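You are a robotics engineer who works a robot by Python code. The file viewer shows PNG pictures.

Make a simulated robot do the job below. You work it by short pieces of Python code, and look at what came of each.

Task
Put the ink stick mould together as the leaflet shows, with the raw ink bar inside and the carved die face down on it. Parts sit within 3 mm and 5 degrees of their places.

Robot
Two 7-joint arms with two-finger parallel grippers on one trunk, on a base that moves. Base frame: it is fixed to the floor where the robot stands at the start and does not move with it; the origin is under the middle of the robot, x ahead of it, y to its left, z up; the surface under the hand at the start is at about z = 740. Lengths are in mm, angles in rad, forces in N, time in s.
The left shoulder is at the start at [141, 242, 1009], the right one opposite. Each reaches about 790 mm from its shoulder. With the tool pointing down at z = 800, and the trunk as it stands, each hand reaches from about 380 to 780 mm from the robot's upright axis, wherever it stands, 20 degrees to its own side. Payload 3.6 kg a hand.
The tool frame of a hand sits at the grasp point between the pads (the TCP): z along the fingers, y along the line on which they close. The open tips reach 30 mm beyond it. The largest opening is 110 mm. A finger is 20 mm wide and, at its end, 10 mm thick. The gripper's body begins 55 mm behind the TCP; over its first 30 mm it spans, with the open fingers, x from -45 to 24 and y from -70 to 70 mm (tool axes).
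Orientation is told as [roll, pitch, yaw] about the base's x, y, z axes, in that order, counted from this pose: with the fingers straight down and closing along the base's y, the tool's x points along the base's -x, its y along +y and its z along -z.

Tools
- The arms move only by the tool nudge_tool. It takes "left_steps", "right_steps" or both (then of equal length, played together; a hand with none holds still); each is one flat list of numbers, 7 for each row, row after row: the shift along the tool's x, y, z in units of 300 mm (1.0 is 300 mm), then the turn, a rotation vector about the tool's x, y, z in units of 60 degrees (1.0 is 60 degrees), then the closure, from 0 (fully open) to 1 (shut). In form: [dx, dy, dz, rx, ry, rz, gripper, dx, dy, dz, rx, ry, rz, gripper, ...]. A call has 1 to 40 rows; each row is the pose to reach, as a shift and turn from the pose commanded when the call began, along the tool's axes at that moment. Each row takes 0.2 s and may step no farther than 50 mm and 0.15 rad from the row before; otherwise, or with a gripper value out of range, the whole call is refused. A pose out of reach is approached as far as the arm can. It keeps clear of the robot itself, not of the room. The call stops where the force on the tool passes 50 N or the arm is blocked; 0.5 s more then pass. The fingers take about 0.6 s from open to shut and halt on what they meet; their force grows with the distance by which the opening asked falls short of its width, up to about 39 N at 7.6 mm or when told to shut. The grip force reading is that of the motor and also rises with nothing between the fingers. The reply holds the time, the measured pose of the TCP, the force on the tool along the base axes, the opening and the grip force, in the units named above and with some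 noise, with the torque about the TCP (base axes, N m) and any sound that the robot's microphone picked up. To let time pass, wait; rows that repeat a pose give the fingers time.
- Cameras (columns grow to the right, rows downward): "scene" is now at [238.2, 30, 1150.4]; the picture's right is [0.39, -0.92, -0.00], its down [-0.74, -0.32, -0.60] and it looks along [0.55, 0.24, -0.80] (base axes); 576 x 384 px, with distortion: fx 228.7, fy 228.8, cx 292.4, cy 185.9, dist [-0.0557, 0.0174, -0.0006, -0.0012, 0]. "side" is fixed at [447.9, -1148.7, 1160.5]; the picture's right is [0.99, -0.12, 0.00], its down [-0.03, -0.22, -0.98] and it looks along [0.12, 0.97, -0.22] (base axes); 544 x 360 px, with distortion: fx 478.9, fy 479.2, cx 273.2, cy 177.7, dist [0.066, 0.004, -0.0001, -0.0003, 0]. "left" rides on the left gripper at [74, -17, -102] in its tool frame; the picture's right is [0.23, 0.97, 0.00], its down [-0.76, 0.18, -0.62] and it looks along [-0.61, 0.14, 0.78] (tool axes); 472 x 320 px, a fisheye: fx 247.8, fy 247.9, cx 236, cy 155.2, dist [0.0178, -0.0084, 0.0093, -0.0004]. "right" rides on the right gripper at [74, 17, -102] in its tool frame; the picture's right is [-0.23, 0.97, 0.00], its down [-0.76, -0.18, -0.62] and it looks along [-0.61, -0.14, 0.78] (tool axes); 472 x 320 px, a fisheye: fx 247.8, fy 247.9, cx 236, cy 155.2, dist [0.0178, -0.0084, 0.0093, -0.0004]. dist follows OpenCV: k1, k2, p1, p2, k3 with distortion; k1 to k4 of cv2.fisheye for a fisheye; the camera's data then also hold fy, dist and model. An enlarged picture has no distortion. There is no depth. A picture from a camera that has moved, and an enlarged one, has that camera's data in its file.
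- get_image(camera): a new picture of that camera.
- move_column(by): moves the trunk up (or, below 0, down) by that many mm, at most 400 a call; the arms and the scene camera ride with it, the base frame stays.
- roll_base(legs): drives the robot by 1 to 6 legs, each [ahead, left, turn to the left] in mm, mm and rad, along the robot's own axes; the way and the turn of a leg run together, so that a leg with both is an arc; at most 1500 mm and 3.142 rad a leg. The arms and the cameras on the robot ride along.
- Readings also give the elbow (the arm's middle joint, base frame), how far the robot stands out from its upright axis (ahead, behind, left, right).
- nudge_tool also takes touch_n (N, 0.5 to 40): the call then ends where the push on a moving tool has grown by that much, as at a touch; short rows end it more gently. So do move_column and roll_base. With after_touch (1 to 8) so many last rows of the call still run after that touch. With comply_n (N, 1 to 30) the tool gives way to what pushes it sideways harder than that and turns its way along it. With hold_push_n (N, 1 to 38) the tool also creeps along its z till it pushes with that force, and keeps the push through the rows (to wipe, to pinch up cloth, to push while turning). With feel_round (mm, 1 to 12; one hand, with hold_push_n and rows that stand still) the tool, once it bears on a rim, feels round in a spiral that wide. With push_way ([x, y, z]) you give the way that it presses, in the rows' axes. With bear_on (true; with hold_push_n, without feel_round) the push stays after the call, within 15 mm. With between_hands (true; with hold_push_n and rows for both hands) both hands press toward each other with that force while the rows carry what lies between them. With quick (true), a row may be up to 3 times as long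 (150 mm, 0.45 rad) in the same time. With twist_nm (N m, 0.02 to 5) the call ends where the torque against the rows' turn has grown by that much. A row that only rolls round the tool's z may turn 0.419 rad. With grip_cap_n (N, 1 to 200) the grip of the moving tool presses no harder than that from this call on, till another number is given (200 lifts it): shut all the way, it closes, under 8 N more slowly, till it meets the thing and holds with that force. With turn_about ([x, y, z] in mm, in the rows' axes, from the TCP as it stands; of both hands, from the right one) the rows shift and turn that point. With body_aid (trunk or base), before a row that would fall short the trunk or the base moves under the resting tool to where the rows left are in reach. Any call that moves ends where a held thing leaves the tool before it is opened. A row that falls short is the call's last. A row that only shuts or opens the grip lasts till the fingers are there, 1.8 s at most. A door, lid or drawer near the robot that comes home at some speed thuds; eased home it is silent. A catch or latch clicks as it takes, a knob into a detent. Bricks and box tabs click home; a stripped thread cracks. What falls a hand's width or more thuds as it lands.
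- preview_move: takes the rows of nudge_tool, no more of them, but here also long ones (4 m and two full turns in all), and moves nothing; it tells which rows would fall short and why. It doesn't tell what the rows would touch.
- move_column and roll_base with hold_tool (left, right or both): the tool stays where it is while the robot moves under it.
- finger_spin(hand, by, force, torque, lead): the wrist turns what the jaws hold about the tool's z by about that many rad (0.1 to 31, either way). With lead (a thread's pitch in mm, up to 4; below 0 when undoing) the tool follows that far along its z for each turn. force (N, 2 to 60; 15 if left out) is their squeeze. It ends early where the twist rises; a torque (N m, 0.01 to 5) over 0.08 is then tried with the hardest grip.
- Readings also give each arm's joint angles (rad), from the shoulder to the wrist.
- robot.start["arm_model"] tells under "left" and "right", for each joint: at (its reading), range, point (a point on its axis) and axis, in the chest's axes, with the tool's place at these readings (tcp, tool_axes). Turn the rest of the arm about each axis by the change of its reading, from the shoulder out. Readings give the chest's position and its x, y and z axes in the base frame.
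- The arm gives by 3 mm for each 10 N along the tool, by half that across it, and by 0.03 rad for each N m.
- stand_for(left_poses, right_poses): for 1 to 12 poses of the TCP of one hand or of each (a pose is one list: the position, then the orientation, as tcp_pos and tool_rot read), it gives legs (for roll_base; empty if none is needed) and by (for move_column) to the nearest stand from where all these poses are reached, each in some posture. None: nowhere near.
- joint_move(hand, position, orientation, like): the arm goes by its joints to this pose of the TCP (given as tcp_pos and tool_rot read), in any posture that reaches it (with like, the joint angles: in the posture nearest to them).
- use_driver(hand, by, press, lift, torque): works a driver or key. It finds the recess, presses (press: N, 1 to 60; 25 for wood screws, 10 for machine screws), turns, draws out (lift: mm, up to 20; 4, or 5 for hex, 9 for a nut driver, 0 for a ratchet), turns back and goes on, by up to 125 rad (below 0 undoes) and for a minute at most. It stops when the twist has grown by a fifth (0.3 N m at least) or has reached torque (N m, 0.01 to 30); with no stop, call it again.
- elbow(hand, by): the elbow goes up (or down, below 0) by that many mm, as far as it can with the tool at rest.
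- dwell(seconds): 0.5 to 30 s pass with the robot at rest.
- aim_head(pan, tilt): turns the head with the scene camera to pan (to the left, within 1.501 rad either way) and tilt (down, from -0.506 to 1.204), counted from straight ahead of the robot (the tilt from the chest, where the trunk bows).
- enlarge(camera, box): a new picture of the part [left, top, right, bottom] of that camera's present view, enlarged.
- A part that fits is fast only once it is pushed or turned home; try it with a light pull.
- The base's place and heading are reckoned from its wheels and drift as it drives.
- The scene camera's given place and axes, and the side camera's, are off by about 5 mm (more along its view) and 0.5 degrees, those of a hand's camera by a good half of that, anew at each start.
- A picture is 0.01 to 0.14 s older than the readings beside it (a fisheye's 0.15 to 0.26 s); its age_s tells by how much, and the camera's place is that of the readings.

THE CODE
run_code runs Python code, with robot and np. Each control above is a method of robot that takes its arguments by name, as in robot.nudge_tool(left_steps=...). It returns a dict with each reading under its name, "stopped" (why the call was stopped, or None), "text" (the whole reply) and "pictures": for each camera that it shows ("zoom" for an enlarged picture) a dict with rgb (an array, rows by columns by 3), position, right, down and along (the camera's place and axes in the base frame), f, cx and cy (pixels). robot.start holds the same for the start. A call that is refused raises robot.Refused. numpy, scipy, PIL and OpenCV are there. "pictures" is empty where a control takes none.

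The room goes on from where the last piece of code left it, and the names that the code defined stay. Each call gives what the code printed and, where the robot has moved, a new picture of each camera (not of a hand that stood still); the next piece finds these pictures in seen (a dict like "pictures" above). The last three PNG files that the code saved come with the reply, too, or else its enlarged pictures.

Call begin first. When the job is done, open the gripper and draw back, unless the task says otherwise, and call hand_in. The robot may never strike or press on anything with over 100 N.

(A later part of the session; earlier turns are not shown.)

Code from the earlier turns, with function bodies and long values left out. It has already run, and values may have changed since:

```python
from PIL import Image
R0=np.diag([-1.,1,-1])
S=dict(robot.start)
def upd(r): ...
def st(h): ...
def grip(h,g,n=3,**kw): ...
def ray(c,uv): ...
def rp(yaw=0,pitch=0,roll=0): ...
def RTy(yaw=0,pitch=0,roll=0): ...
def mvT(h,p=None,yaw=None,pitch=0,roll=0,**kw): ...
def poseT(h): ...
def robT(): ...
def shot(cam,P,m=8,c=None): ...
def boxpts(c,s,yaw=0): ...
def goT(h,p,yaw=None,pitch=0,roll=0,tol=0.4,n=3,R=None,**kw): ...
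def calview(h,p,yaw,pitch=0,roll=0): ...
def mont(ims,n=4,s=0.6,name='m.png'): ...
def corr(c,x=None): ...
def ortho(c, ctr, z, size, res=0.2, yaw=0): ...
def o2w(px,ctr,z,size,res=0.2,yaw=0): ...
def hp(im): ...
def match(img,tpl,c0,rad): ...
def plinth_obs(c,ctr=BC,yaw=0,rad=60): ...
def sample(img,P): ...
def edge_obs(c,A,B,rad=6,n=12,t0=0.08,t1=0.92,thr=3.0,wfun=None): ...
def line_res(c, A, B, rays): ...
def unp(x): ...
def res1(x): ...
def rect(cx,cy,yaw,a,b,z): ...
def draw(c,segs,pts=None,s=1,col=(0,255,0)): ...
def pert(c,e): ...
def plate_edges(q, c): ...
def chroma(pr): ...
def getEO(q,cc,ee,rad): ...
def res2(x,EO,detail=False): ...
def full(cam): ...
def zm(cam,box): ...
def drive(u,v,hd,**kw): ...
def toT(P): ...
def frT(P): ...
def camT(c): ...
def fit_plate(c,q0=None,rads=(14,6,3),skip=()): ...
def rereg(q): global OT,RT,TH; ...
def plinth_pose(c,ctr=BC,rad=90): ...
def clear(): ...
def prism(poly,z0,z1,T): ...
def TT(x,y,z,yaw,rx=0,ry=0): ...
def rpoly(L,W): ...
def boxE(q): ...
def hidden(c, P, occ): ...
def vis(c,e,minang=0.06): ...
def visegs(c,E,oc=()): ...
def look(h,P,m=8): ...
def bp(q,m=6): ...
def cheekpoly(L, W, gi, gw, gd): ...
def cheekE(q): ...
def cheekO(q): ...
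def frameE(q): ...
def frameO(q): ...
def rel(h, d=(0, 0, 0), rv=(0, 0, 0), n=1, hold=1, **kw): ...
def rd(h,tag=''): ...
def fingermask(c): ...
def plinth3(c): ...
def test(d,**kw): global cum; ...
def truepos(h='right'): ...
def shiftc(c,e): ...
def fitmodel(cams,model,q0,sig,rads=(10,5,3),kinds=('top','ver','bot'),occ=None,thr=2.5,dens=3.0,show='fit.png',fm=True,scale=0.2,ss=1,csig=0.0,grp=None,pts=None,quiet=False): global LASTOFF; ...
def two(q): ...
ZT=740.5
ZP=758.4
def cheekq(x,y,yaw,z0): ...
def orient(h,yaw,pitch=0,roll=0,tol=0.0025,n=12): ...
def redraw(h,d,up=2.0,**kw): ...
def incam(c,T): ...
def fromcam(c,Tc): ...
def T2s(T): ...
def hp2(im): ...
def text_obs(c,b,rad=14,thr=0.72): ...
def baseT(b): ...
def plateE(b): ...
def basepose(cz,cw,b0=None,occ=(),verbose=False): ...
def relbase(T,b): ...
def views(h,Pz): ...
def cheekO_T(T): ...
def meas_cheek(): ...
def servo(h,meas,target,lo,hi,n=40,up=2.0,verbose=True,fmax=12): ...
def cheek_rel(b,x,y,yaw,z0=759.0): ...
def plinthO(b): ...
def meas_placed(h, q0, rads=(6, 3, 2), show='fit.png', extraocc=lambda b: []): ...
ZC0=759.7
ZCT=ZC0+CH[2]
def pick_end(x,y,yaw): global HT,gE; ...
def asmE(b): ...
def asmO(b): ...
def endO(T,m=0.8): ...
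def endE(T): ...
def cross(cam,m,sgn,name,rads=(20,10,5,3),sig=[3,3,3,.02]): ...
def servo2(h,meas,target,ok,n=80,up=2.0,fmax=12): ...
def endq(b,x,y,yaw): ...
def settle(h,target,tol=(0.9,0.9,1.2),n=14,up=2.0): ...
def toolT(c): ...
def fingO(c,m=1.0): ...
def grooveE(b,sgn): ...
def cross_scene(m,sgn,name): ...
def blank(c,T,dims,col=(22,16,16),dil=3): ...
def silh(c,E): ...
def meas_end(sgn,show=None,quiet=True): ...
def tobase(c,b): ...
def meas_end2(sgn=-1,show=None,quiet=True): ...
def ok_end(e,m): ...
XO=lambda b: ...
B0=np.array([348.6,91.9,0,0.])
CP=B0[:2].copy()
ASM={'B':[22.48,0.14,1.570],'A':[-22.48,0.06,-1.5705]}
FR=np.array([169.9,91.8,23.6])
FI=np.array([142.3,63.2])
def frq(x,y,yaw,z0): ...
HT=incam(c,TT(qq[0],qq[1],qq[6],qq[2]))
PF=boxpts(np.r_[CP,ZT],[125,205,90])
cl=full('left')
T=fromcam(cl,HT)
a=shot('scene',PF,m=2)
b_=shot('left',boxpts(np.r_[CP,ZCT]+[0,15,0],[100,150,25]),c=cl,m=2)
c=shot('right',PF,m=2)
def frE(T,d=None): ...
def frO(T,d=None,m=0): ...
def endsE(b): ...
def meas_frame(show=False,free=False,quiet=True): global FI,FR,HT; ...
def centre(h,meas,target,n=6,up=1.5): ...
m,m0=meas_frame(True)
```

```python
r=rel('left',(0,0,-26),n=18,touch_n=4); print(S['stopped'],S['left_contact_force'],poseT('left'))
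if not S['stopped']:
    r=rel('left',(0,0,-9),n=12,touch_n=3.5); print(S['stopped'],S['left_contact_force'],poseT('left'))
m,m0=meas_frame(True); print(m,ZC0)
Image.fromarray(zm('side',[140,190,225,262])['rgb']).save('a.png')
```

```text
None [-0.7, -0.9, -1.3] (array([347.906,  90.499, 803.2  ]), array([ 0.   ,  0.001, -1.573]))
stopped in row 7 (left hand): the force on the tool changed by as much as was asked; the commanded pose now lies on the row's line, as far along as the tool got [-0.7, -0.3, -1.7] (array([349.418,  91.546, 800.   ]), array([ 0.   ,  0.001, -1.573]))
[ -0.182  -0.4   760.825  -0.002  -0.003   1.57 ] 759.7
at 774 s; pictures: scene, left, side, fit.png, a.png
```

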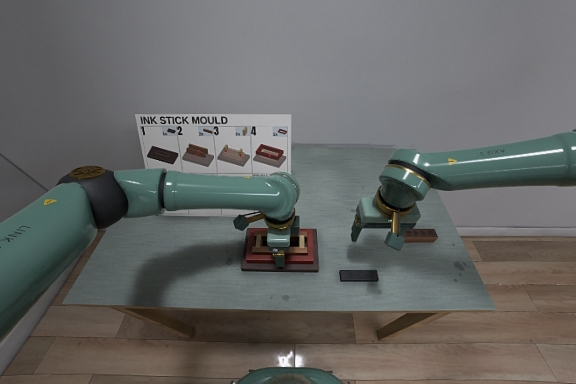

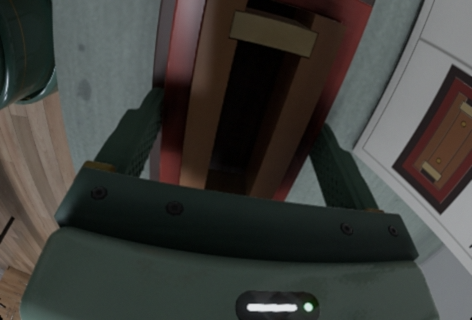

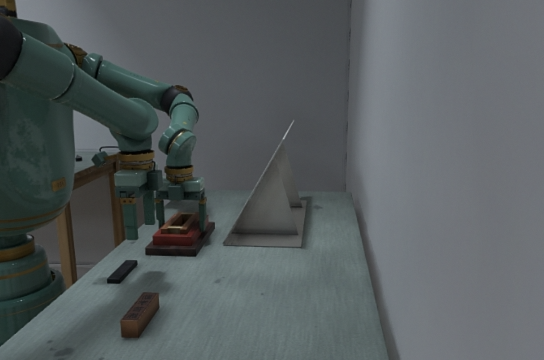

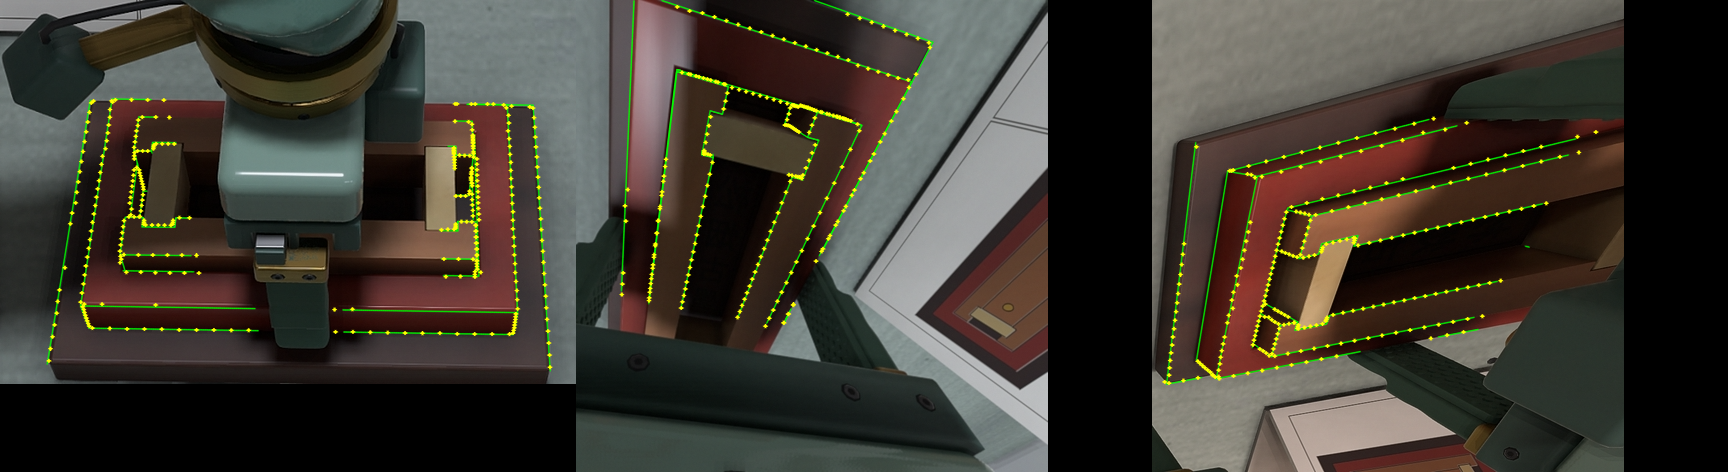

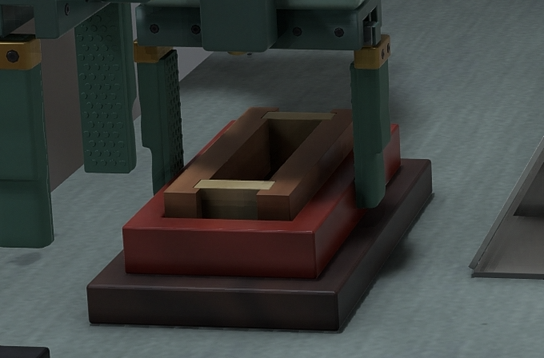

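```python
grip('left',0.02,n=4)
rel('left',(0,0,70),n=6,touch_n=3); print(S['stopped'])
goT('left',[335,300,880],0.0,n=0)
FRP=[-0.2,-0.4,1.570]
def frT_(b,x,y,yaw): R,p=baseT(b); T=TT(x,y,ZC0,yaw); return (R@T[0],R@T[1]+p)
XO=lambda b:endO(endq(b,0,56.45,0),0)+endO(endq(b,0,-55.9,0),0)+frO(frT_(b,*FRP))
q,b,cz=meas_placed('scene',[ASM['B'],ASM['A']],show='b.png',extraocc=XO)
grip('right',1.0,n=3,grip_cap_n=6)
goT('right',[340,-20,880],-1.0,n=0)
goT('right',[348.6,92,840],-1.571,n=0); orient('right',-1.570)
def meas_tool(h='right',show=None,quiet=True):
    upd(robot.dwell(seconds=0.5)); c=full(h); Tt=toolT(c); fo=fingO(c,1.5)
    cz=shot(h,boxpts(np.r_[CP,ZCT-8]+[0,12,0],[70,120,8]),c=c,m=3)
    b=fitmodel([cz],asmE,B0,[2,2,1,.005],rads=(10,6,4,3),kinds=('top',),occ=lambda b:asmO(b)+XO(b)+fo,dens=1.5,show=show,quiet=quiet,ss=2)
    return relbase((Tt[0]@R0,Tt[1]),b),b
m,b=meas_tool('right','a.png',False); print(m,b)
```

```text
left pos [363.2  13.9 799.2] rot [-0.001  0.001 -1.788] F [-0.2  0.5  0. ] T [0.02 0.   0.01] w 107.3 gf 0.1 stop None
None
left T [333.06  298.837 881.3  ] [-0.002 -0.004  0.004] F [-0.4  0.5 -0.6] w 107.3 it 0 None []
base [349.46   91.887  -0.579  -0.001] patches 10 edges [(0, 40), (3, 40), (6, 40)] sd [0.105 0.022 0.159 0.001] med 0.14
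fit [ 22.243   0.449   1.57  -22.749   0.135  -1.572 759.285] 
 sd [0.076 0.034 0.001 0.068 0.052 0.001 0.13 ] n 214 med 0.26 cam []
right pos [ 301.9 -198.9  872.5] rot [-0.002  0.    -0.218] F [ 0.2 -0.2  0.3] T [-0.01  0.   -0.01] w 0.0 gf 13.4 stop None
right T [339.902 -18.015 881.   ] [ 0.    -0.009 -1.004] F [ 0.  -0.1  0.5] w 0.0 it 0 None []
right T [347.549  87.453 841.   ] [-0.002  0.007 -1.571] F [ 0.3 -0.3  0.6] w 0.0 it 0 None []
orient 4 [ 0.     0.    -1.568]
fit [347.454  92.816   0.445   0.   ] 
 sd [0.042 0.055 0.171 0.001] n 106 med 0.5 cam []
[  0.592  -2.444 838.576   0.004   0.003  -1.565] [347.454  92.816   0.445   0.   ]
at 794 s; pictures: scene, right, left, side, b.png, a.png
```

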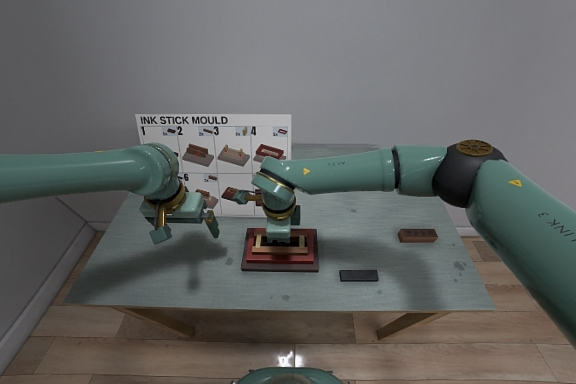

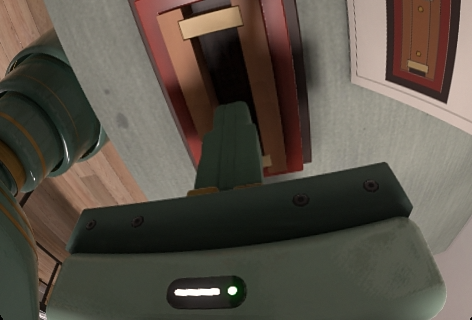

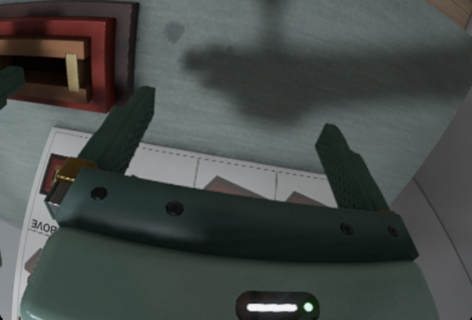

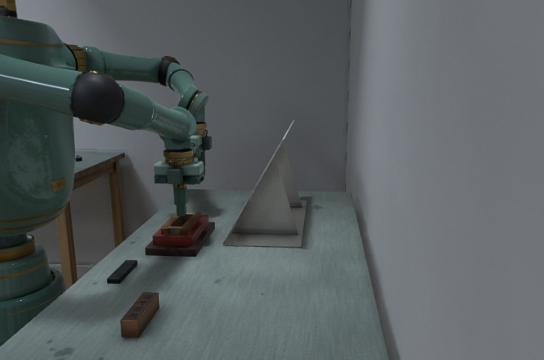

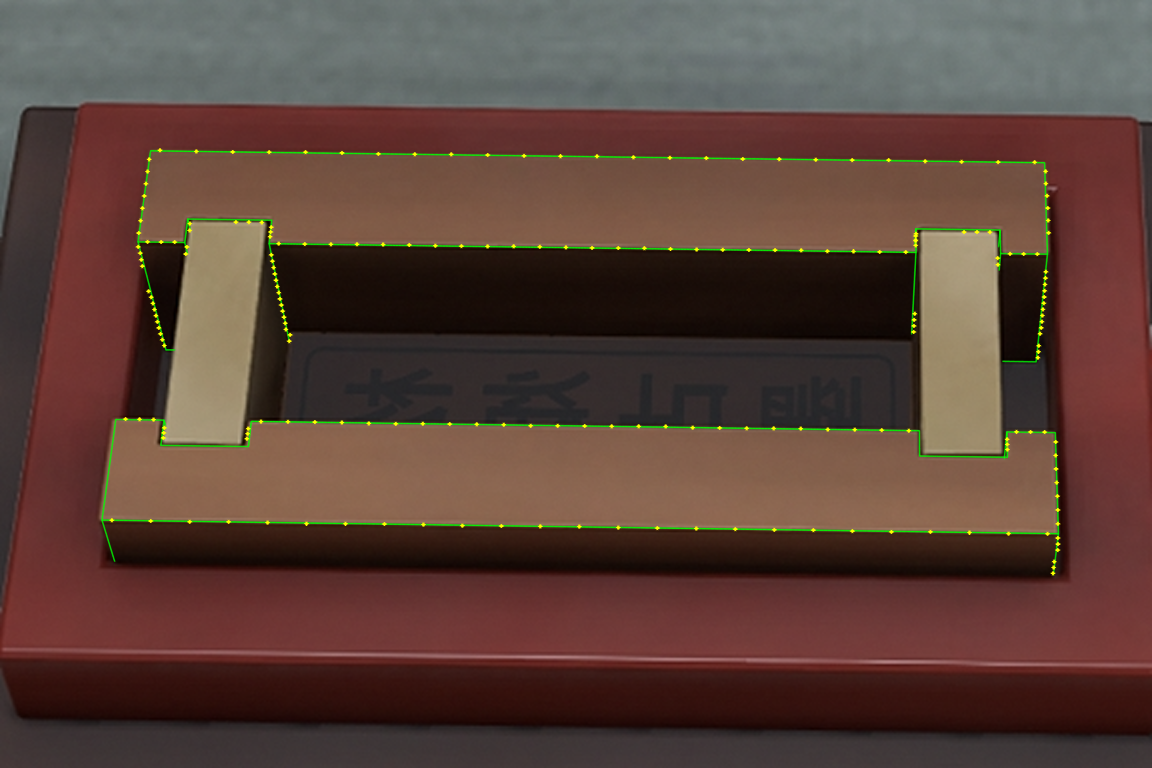

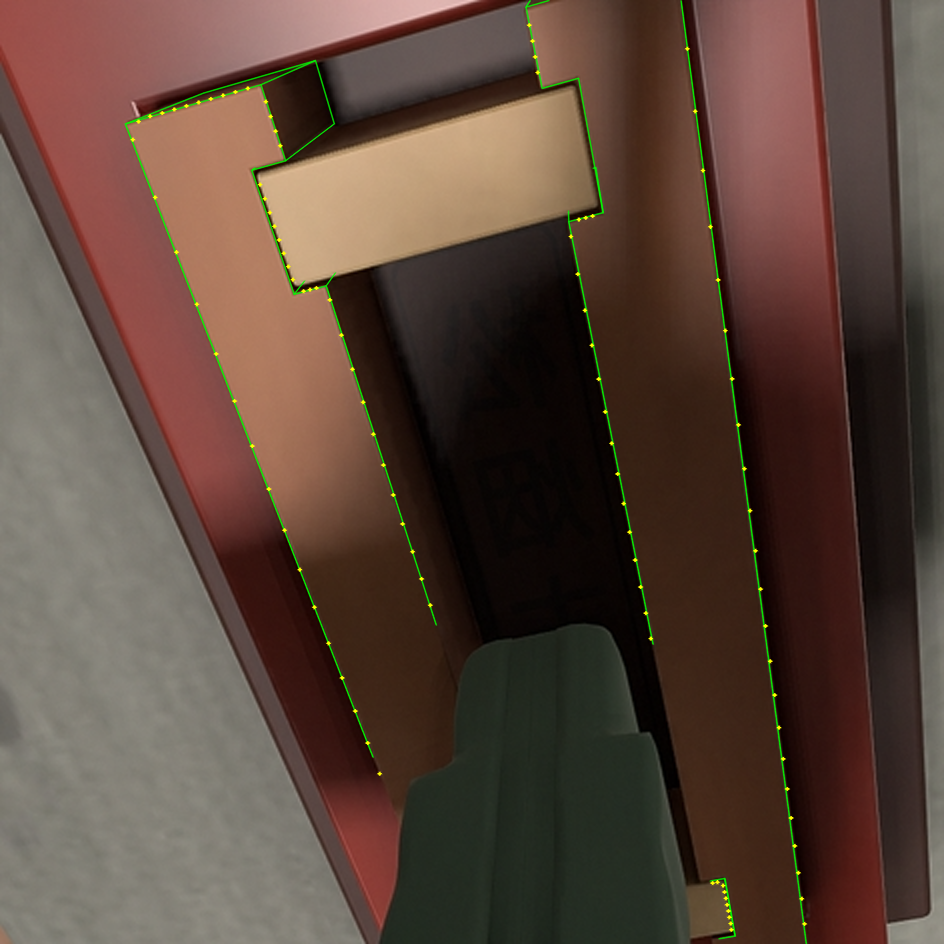

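```python
c=full('right'); cz=shot('right',boxpts(np.r_[CP,ZCT-8]+[0,12,0],[70,120,8]),c=c,m=3); Rt,pt=toolT(c)
for uv in [(455,765),(637,733),(462,680),(622,660),(412,782),(650,735),(545,632),(527,750)]:
    v=Rt.T@ray(cz,[(uv[0]-.5)/2,(uv[1]-.5)/2])[0]; o=Rt.T@(cz['position']-pt); print(uv,(o+v*(9-o[0])/v[0]).round(1))
rel('right',[-m[0],-m[1],-12],n=3)
r=rel('right',[0,0,-21],n=10,touch_n=2.5); print(S['stopped'])
m,b=meas_tool('right','a.png',False); print(m,b)
```

```text
(455, 765) [ 9.  -8.9  2.7]
(637, 733) [ 9.  11.8  1.8]
(462, 680) [ 9.  -9.5 22.3]
(622, 660) [ 9.  10.8 18.8]
(412, 782) [  9.  -13.8   0.9]
(650, 735) [ 9.  13.2  0.9]
(545, 632) [ 9.   1.1 30.6]
(527, 750) [ 9.  -0.6  2.8]
None
fit [348.316  92.479  -0.097   0.002] 
 sd [0.048 0.052 0.139 0.001] n 93 med 0.42 cam []
[  0.399  -0.164 806.923   0.004   0.002  -1.566] [348.316  92.479  -0.097   0.002]
at 798 s; pictures: scene, right, side, a.png
```

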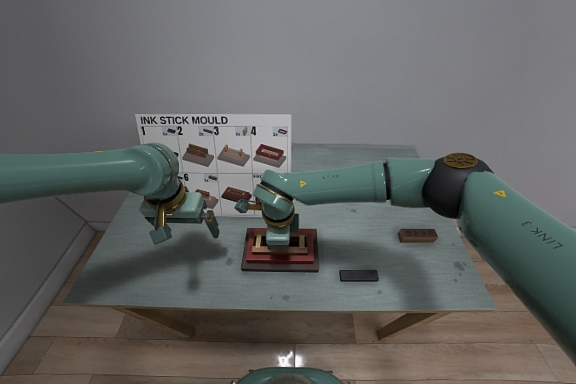

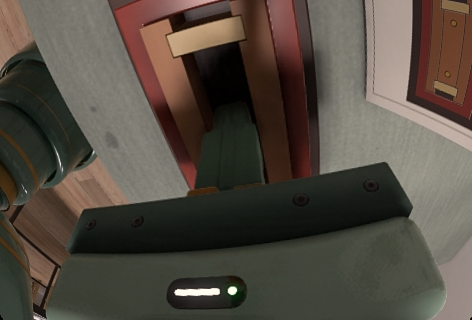

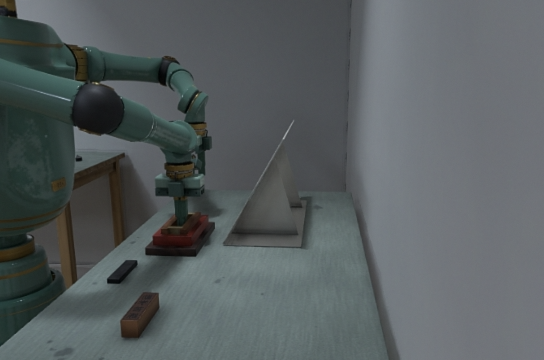

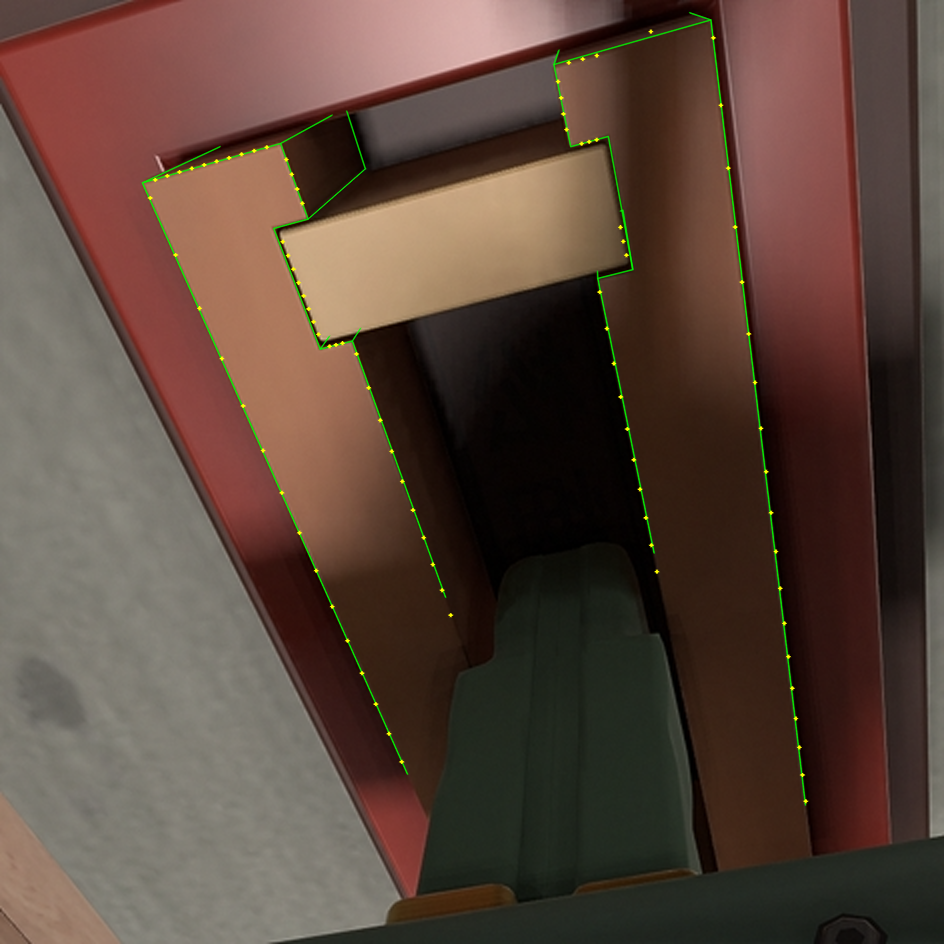

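```python
res=servo2('right',meas_tool,[0,0,804],lambda e,m:abs(e[0])<0.25 and abs(e[1])<3 and abs(e[2])<1.3,n=30)
assert res is not None
for w in (5.5,9.0,12.3):
    grip('right',1-w/110,n=4,grip_cap_n=6)
upd(robot.dwell(seconds=0.5)); st('right')
Image.fromarray(shot('right',boxpts(np.r_[CP,ZCT-8]+[0,20,0],[80,120,8]),m=3)['rgb']).save('c.png')
grip('right',1-3/110,n=4)
rel('right',(0,0,50),n=6,touch_n=3); print(S['stopped'])
goT('right',[347.6,105,875],-1.571,n=0); grip('right',0.2,n=2)
ASM={'B':[23.3,0.3,1.570],'A':[-23.3,0.1,-1.5705]}
q,b,cz=meas_placed('right',[ASM['B'],ASM['A']],show='a.png',extraocc=XO)
goT('right',[280,-111,860],-1.562,n=0)
q2,b,cz=meas_placed('scene',[ASM['B'],ASM['A']],show='b.png',extraocc=XO)
```

```text
[[ 0.433 -0.215  2.986  0.004  0.002 -1.567  0.1   -0.2   -0.7  ]
 [-0.55  -0.117  0.059  0.005  0.002 -1.567  0.5   -0.6    0.5  ]
 [-0.69  -0.048 -0.946  0.004  0.002 -1.568  0.2    0.2    0.6  ]
 [ 0.288 -0.689 -0.416  0.003  0.002 -1.567 -0.5   -0.3   -0.4  ]
 [ 0.524 -0.409  0.55   0.005  0.002 -1.567 -0.8   -0.6    0.3  ]
 [-0.127 -0.226 -0.629  0.005  0.001 -1.567 -0.2    0.7    1.2  ]]
ok 5 [ -0.127  -0.226 803.371   0.005   0.001  -1.567] [347.477  91.636   0.995   0.002]
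right pos [364.1  15.7 803.7] rot [ 0.002  0.001 -1.783] F [0.6 1.2 0.2] T [0.04 0.   0.03] w 5.9 gf 0.1 stop None
right pos [363.8  15.8 803.4] rot [ 0.002  0.001 -1.783] F [ 1.4 -0.6  0.1] T [ 0.02  0.   -0.02] w 10.1 gf 0.0 stop None
right pos [364.   15.8 803.7] rot [-0.001  0.002 -1.782] F [ 1.5 -0.3  1.3] T [-0.08  0.04  0.  ] w 11.8 gf 0.0 stop None
right pos [364.   15.9 803.7] rot [-0.001  0.002 -1.782] F [ 0.6 -0.5  1.3] T [-0.07  0.02 -0.02] w 11.8 gf 0.1 stop None
right pos [364.8  15.7 803.8] rot [ 0.005  0.001 -1.783] F [-0.2 -0.8  0.5] T [ 0.01  0.03 -0.01] w 2.1 gf 0.0 stop None
None
right T [346.604 103.01  876.6  ] [-0.005 -0.001 -1.568] F [0.3 0.  0.1] w 2.1 it 0 None []
right pos [364.8  26.6 876.8] rot [-0.006 -0.003 -1.783] F [ 0.1  0.8 -0.2] T [-0.01  0.    0.02] w 87.7 gf 0.1 stop None
base [349.308  93.05   -0.727   0.002] patches 27 edges [(0, 7), (3, 26), (9, 40)] sd [0.018 0.046 0.1   0.   ] med 0.14
fit [ 23.114   0.466   1.569 -23.338   0.467  -1.571 759.34 ] 
 sd [0.034 0.06  0.001 0.032 0.059 0.001 0.107] n 220 med 0.42 cam []
right T [ 280.785 -111.399  861.1  ] [ 0.001  0.    -1.567] F [-0.1 -0.8 -0.3] w 87.7 it 0 None []
base [349.225  91.855  -0.298  -0.001] patches 10 edges [(0, 40), (3, 40), (6, 40)] sd [0.105 0.022 0.16  0.001] med 0.15
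fit [ 22.897   0.503   1.57  -23.266   0.342  -1.572 759.376] 
 sd [0.073 0.032 0.001 0.065 0.053 0.001 0.125] n 231 med 0.2 cam []
at 819 s; pictures: scene, right, side, c.png, a.png, b.png
```

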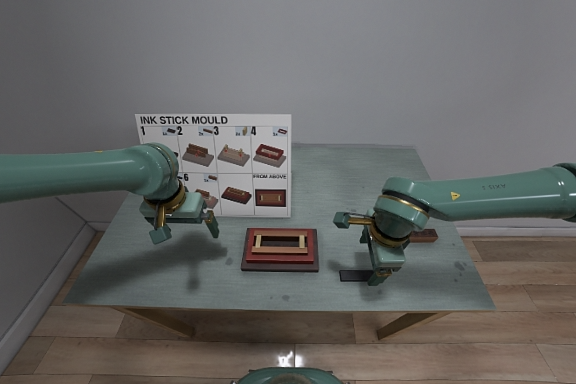

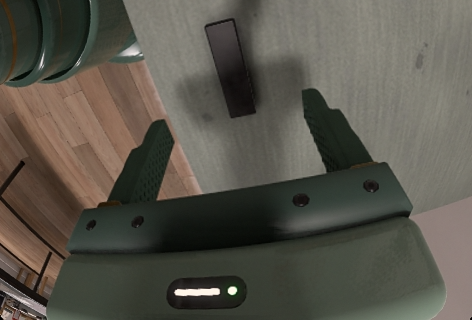

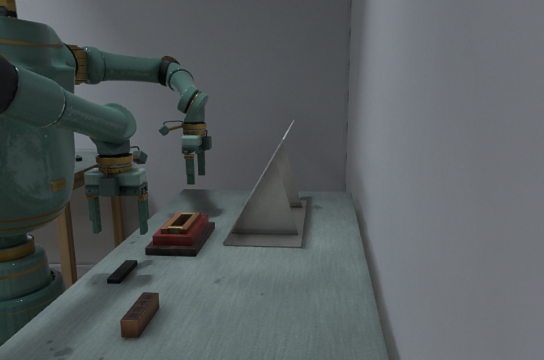

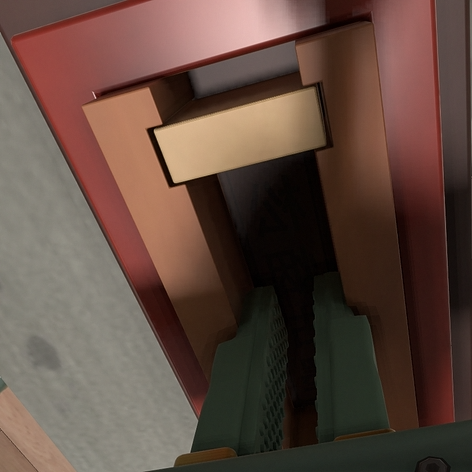

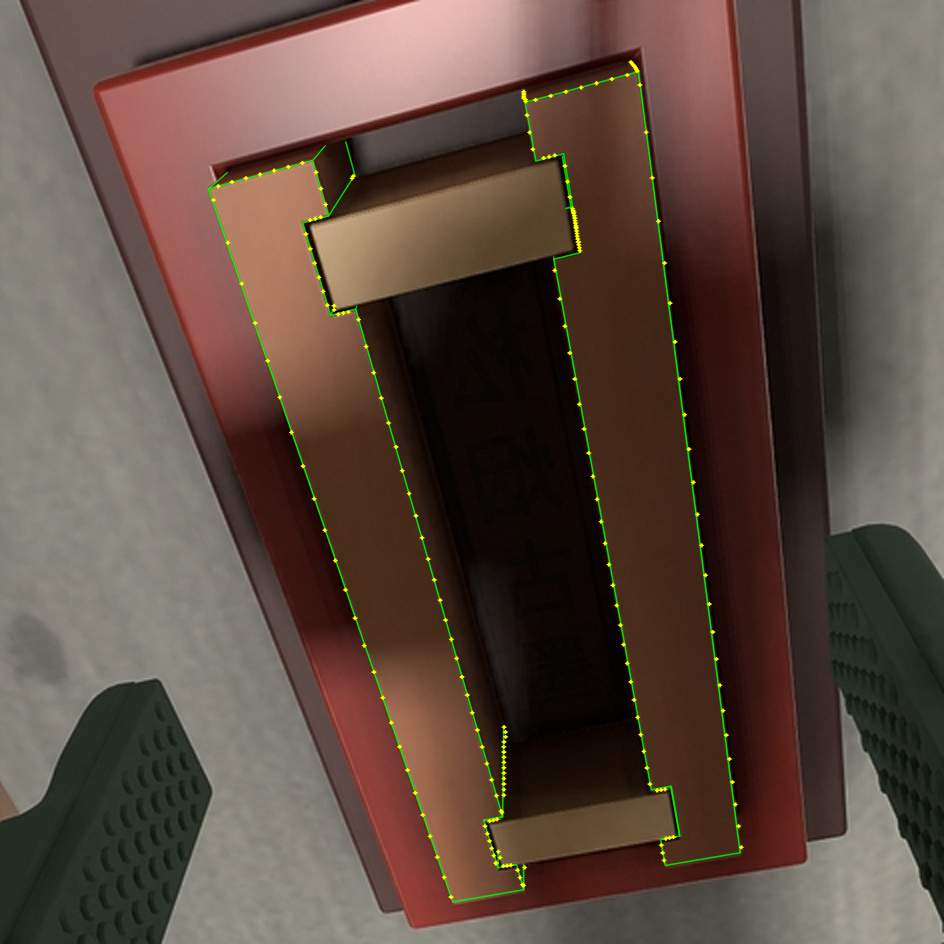

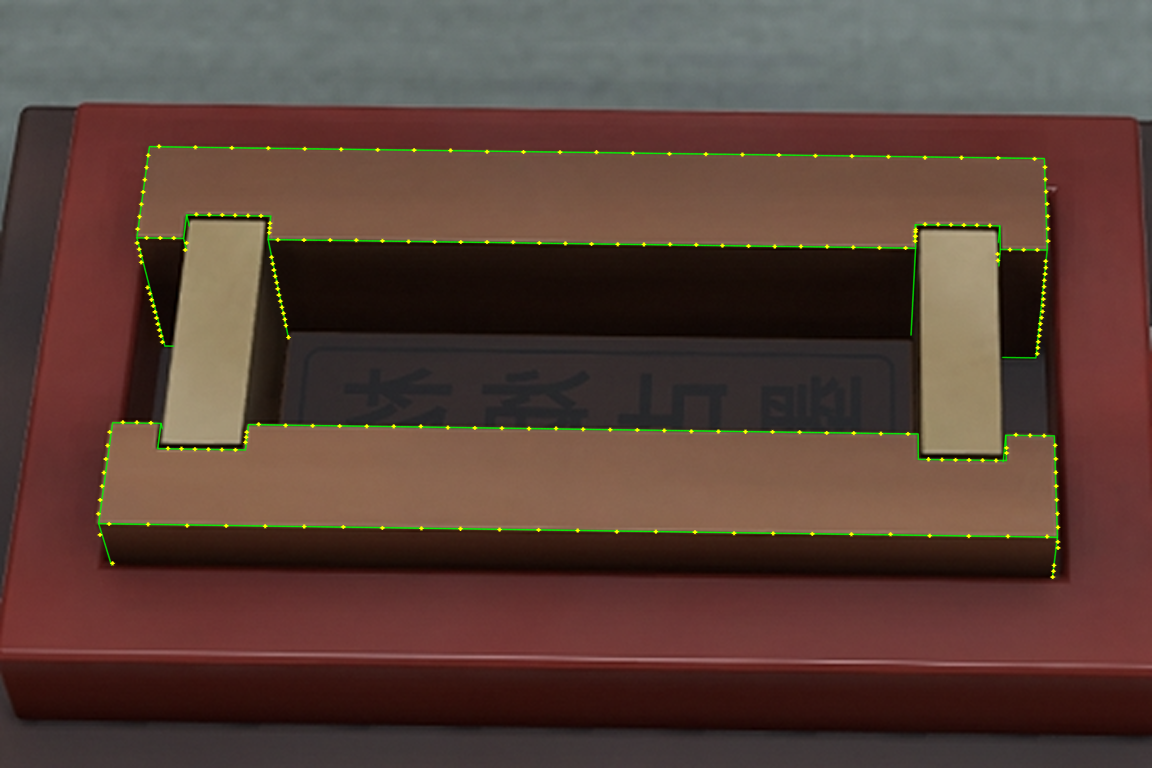

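```python
B0=np.array([349.0,92.0,0,0.]); CP=B0[:2].copy()
ASM={'B':[23.05,0.48,1.5695],'A':[-23.3,0.38,-1.5712]}
qI=np.array([280,-110.5,-1.562,95.3,26.2,12,ZT]); IV=[look('right',bp(qI,10))]
goT('right',[270,-111,835],-0.3,n=0); IV.append(look('right',bp(qI,10)))
goT('right',[280,-111,815],-1.562,n=0); IV.append(look('right',bp(qI,10)))
qI=fitmodel(IV,boxE,qI,[3,3,.03,1,1,2,.3],rads=(14,8,4,3),csig=0.6,dens=2,show='a.png')
```

```text
right T [ 266.91  -112.078  835.2  ] [ 0.    -0.001 -0.299] F [ 0.2  0.6 -0.4] w 87.7 it 0 None []
right T [ 280.577 -111.854  811.9  ] [-0.003 -0.003 -1.559] F [ 0.5 -0.7  0.1] w 87.7 it 0 None []
fit [ 279.391 -110.434   -1.561   95.422   26.718   11.052  740.65 ] 
 sd [0.346 0.372 0.001 0.222 0.077 0.184 0.29 ] n 288 med 0.37 cam [ 0.965  0.509  1.485 -0.069 -0.1   -0.752 -0.872 -0.411 -1.335]
at 826 s; pictures: scene, right, side, a.png
```

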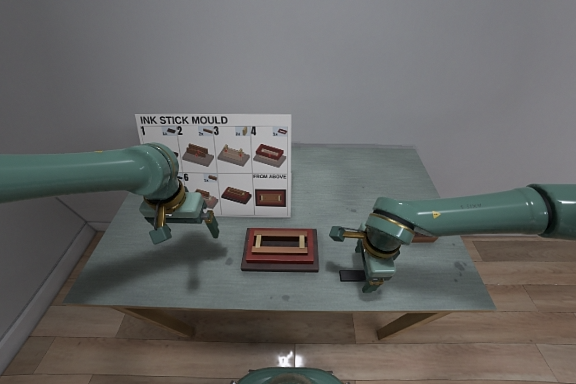

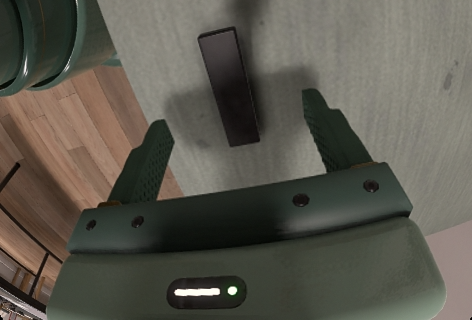

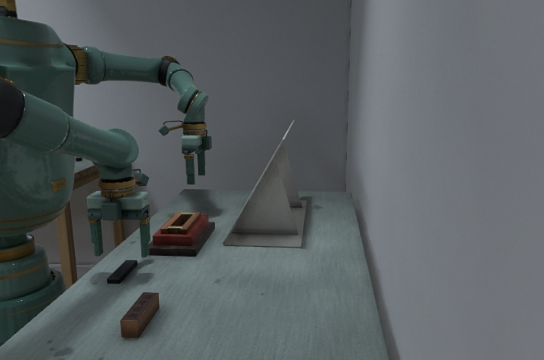

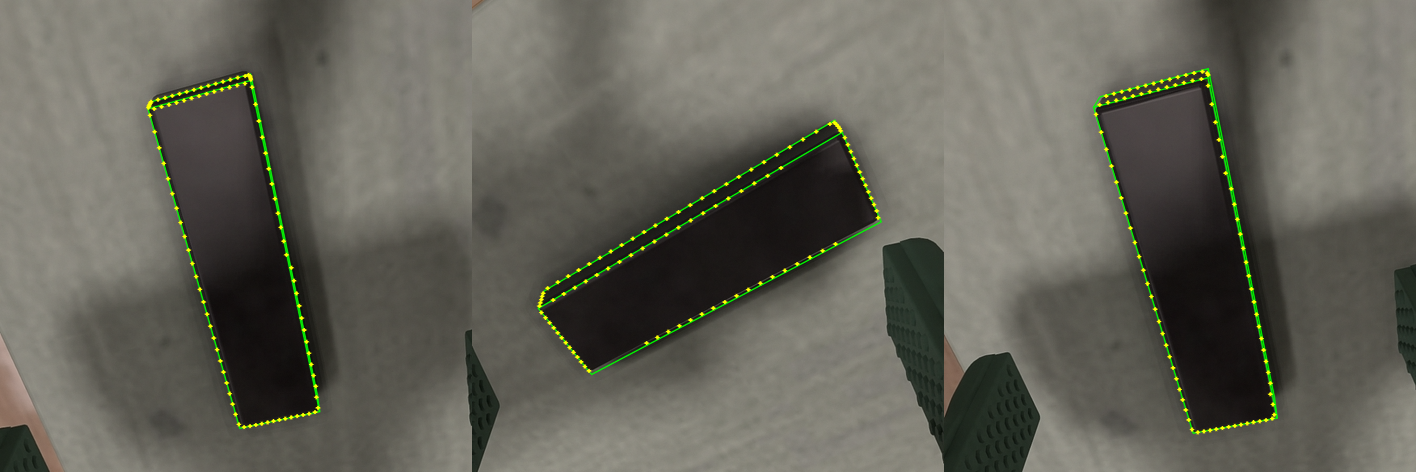

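```python
grip('right',0.58,n=2); orient('right',-1.561)
tg=np.array([279.6,-110.4,779]); rel('right',tg-poseT('right')[0],n=6,touch_n=3); assert not S['stopped']
rel('right',(0,0,-13),n=20,touch_n=2); print(S['stopped'],poseT('right'),S['right_contact_force'])
zt=poseT('right')[0][2]
rel('right',(0,0,5.5),n=2)
settle('right',[279.6,-110.4,zt+5.3],tol=(0.9,1.0,0.6))
grip('right',1.0,n=5,grip_cap_n=10)
gI=poseT('right'); print(gI); upd(robot.dwell(seconds=0.5))
c=look('right',bp(qI,8))
qq=fitmodel([c],boxE,np.r_[gI[0][0],qI[1],gI[1][2],qI[3:]],[2,2,.005,0,0,0,.7],rads=(12,8,5,3),occ=lambda q:fingO(c),dens=2,ss=2)
HT=incam(c,TT(qq[0],qq[1],qq[6],qq[2])); Tt=toolT(c); print(Tt[0].T@(np.r_[qq[:2],qq[6]]-Tt[1]))
```

```text
right pos [ 254.1 -167.6  813.6] rot [-0.003 -0.005 -1.772] F [-0.7  0.1  0.7] T [ 0.    0.01 -0.02] w 46.0 gf 0.1 stop None
orient 2 [ 0.002  0.001 -1.563]
stopped in row 17 (right hand): the force on the tool changed by as much as was asked; the commanded pose now lies on the row's line, as far along as the tool got (array([ 279.573, -110.538,  770.1  ]), array([ 0.   ,  0.001, -1.561])) [-1.4, 0.4, 1.9]
settle 4 [ 278.715 -110.828  774.9  ]
right pos [ 253.3 -168.2  775. ] rot [-0.001  0.    -1.777] F [ 0.6  0.  -0.3] T [ 0.   -0.04  0.04] w 26.4 gf 10.7 stop None
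(array([ 278.987, -110.666,  775.   ]), array([-0.001,  0.   , -1.562]))
fit [ 280.065 -109.299   -1.561   95.422   26.718   11.052  741.694] 
 sd [0.052 0.079 0.001 0.    0.    0.    0.136] n 67 med 0.29 cam []
[ 0.713  0.249 34.487]
at 845 s; pictures: scene, right, side, fit.png
```

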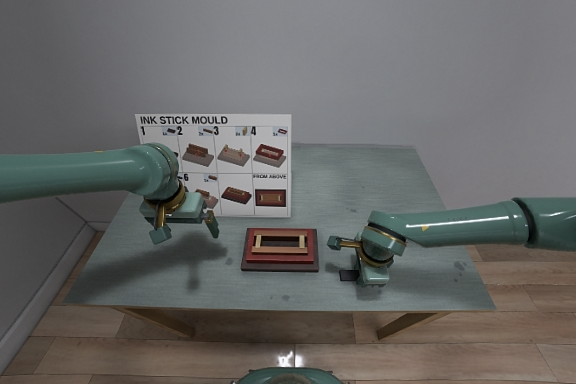

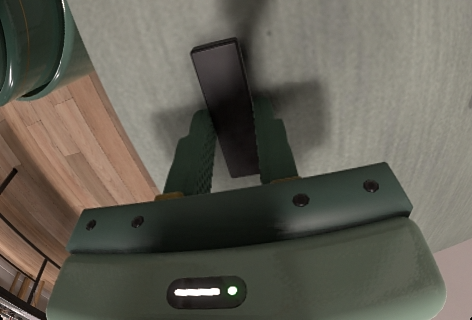

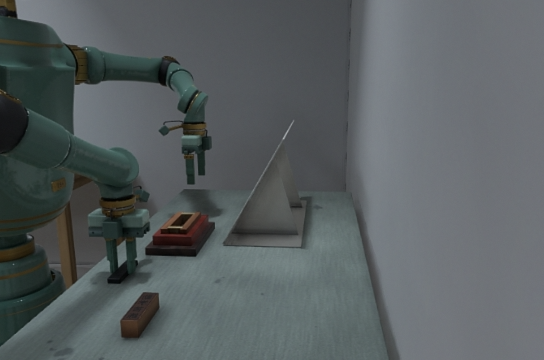

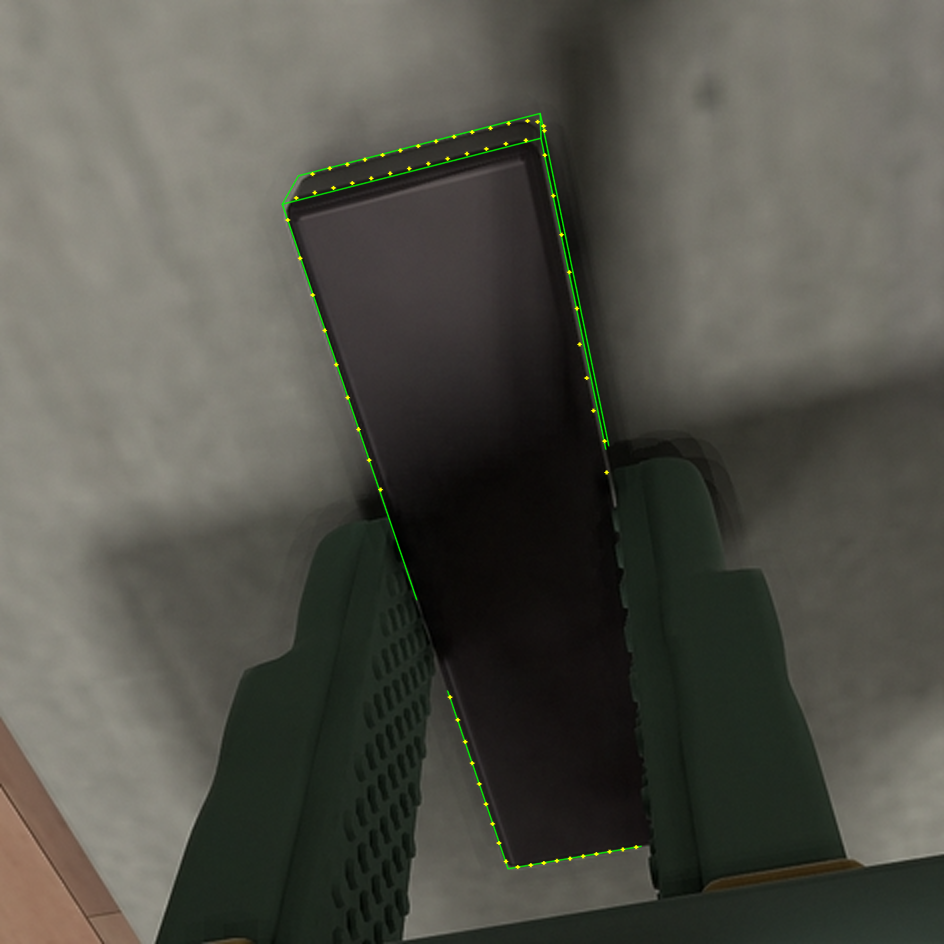

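```python
HD=qI[3:6].copy()
def heldO(T,m=0.8): return [(T[0],T[1],[-HD[0]/2-m,-HD[1]/2-m,-m],[HD[0]/2+m,HD[1]/2+m,HD[2]+m])]
def heldE(T): return prism(rpoly(HD[0],HD[1]),0,HD[2],T)
def meas_held(show=None,quiet=True):
    upd(robot.dwell(seconds=0.5)); c=full('right'); fo=fingO(c,1.5); T=fromcam(c,HT)
    cz=shot('right',boxpts(np.r_[CP,ZCT-8]+[0,22,0],[70,100,8]),c=c,m=3)
    b=fitmodel([blank(cz,T,HD,dil=2)],asmE,B0,[2,2,1,.005],rads=(12,8,5,3),kinds=('top',),occ=lambda b:asmO(b)+XO(b)+fo+heldO(T,1.2),dens=1.2,show=None,quiet=quiet,ss=2)
    if show: Image.fromarray(draw(cz,visegs(cz,asmE(b)+heldE(T)+endsE(b),asmO(b)+XO(b)+fo+heldO(T,0)),s=2)).save(show)
    return relbase(T,b),b
rel('right',(0,0,80),n=5); st('right')
goT('right',[349,92,852],-1.571,n=0); orient('right',-1.571)
T=fromcam(full('right'),HT); rel('right',np.array([CP[0],CP[1]+0.3,ZCT+5])-T[1],n=3,touch_n=3)
m,b=meas_held('a.png',False); print(m,b)
m=centre('right',meas_held,[-0.1,0.3,ZCT+3],n=3)
rel('right',(0,0,-5.5),n=8,touch_n=2); print(S['stopped'])
m,b=meas_held('b.png',False); print(m,b)
Image.fromarray(shot('scene',boxpts(np.r_[CP,ZP],[100,175,50]),m=2)['rgb']).save('c.png')
```

```text
right pos [ 254.8 -167.4  857.2] rot [ 0.     0.    -1.777] F [-0.2  0.7 -0.7] T [-0.01  0.02  0.02] w 26.4 gf 10.8 stop None
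right T [344.847  90.445 852.6  ] [ 0.002  0.004 -1.573] F [ 0.2  0.7 -0.3] w 26.4 it 0 None []
orient 11 [-0.003  0.004 -1.575]
fit [348.836  91.975  -0.082   0.   ] 
 sd [0.081 0.05  0.195 0.001] n 82 med 0.17 cam []
[  0.524  -0.398 800.223  -0.003   0.006  -1.572] [348.836  91.975  -0.082   0.   ]
0 [ 0.61 -0.76  1.98] [-0.003  0.006 -1.573] [-0.6  0.  -1. ]
1 [-0.33  0.52 -0.33] [-0.003  0.004 -1.572] [-0.1  0.8 -0.2]
2 [-0.44 -0.33 -0.2 ] [-0.004  0.004 -1.573] [-0.4  0.3 -0.2]
last [ 0.54 -0.02  0.59] [-0.003  0.005 -1.572]
None
fit [347.751  92.536  -0.519   0.   ] 
 sd [0.076 0.052 0.178 0.001] n 79 med 0.16 cam []
[  0.239  -0.425 793.805  -0.004   0.005  -1.574] [347.751  92.536  -0.519   0.   ]
at 867 s; pictures: scene, right, side, a.png, b.png, c.png
```

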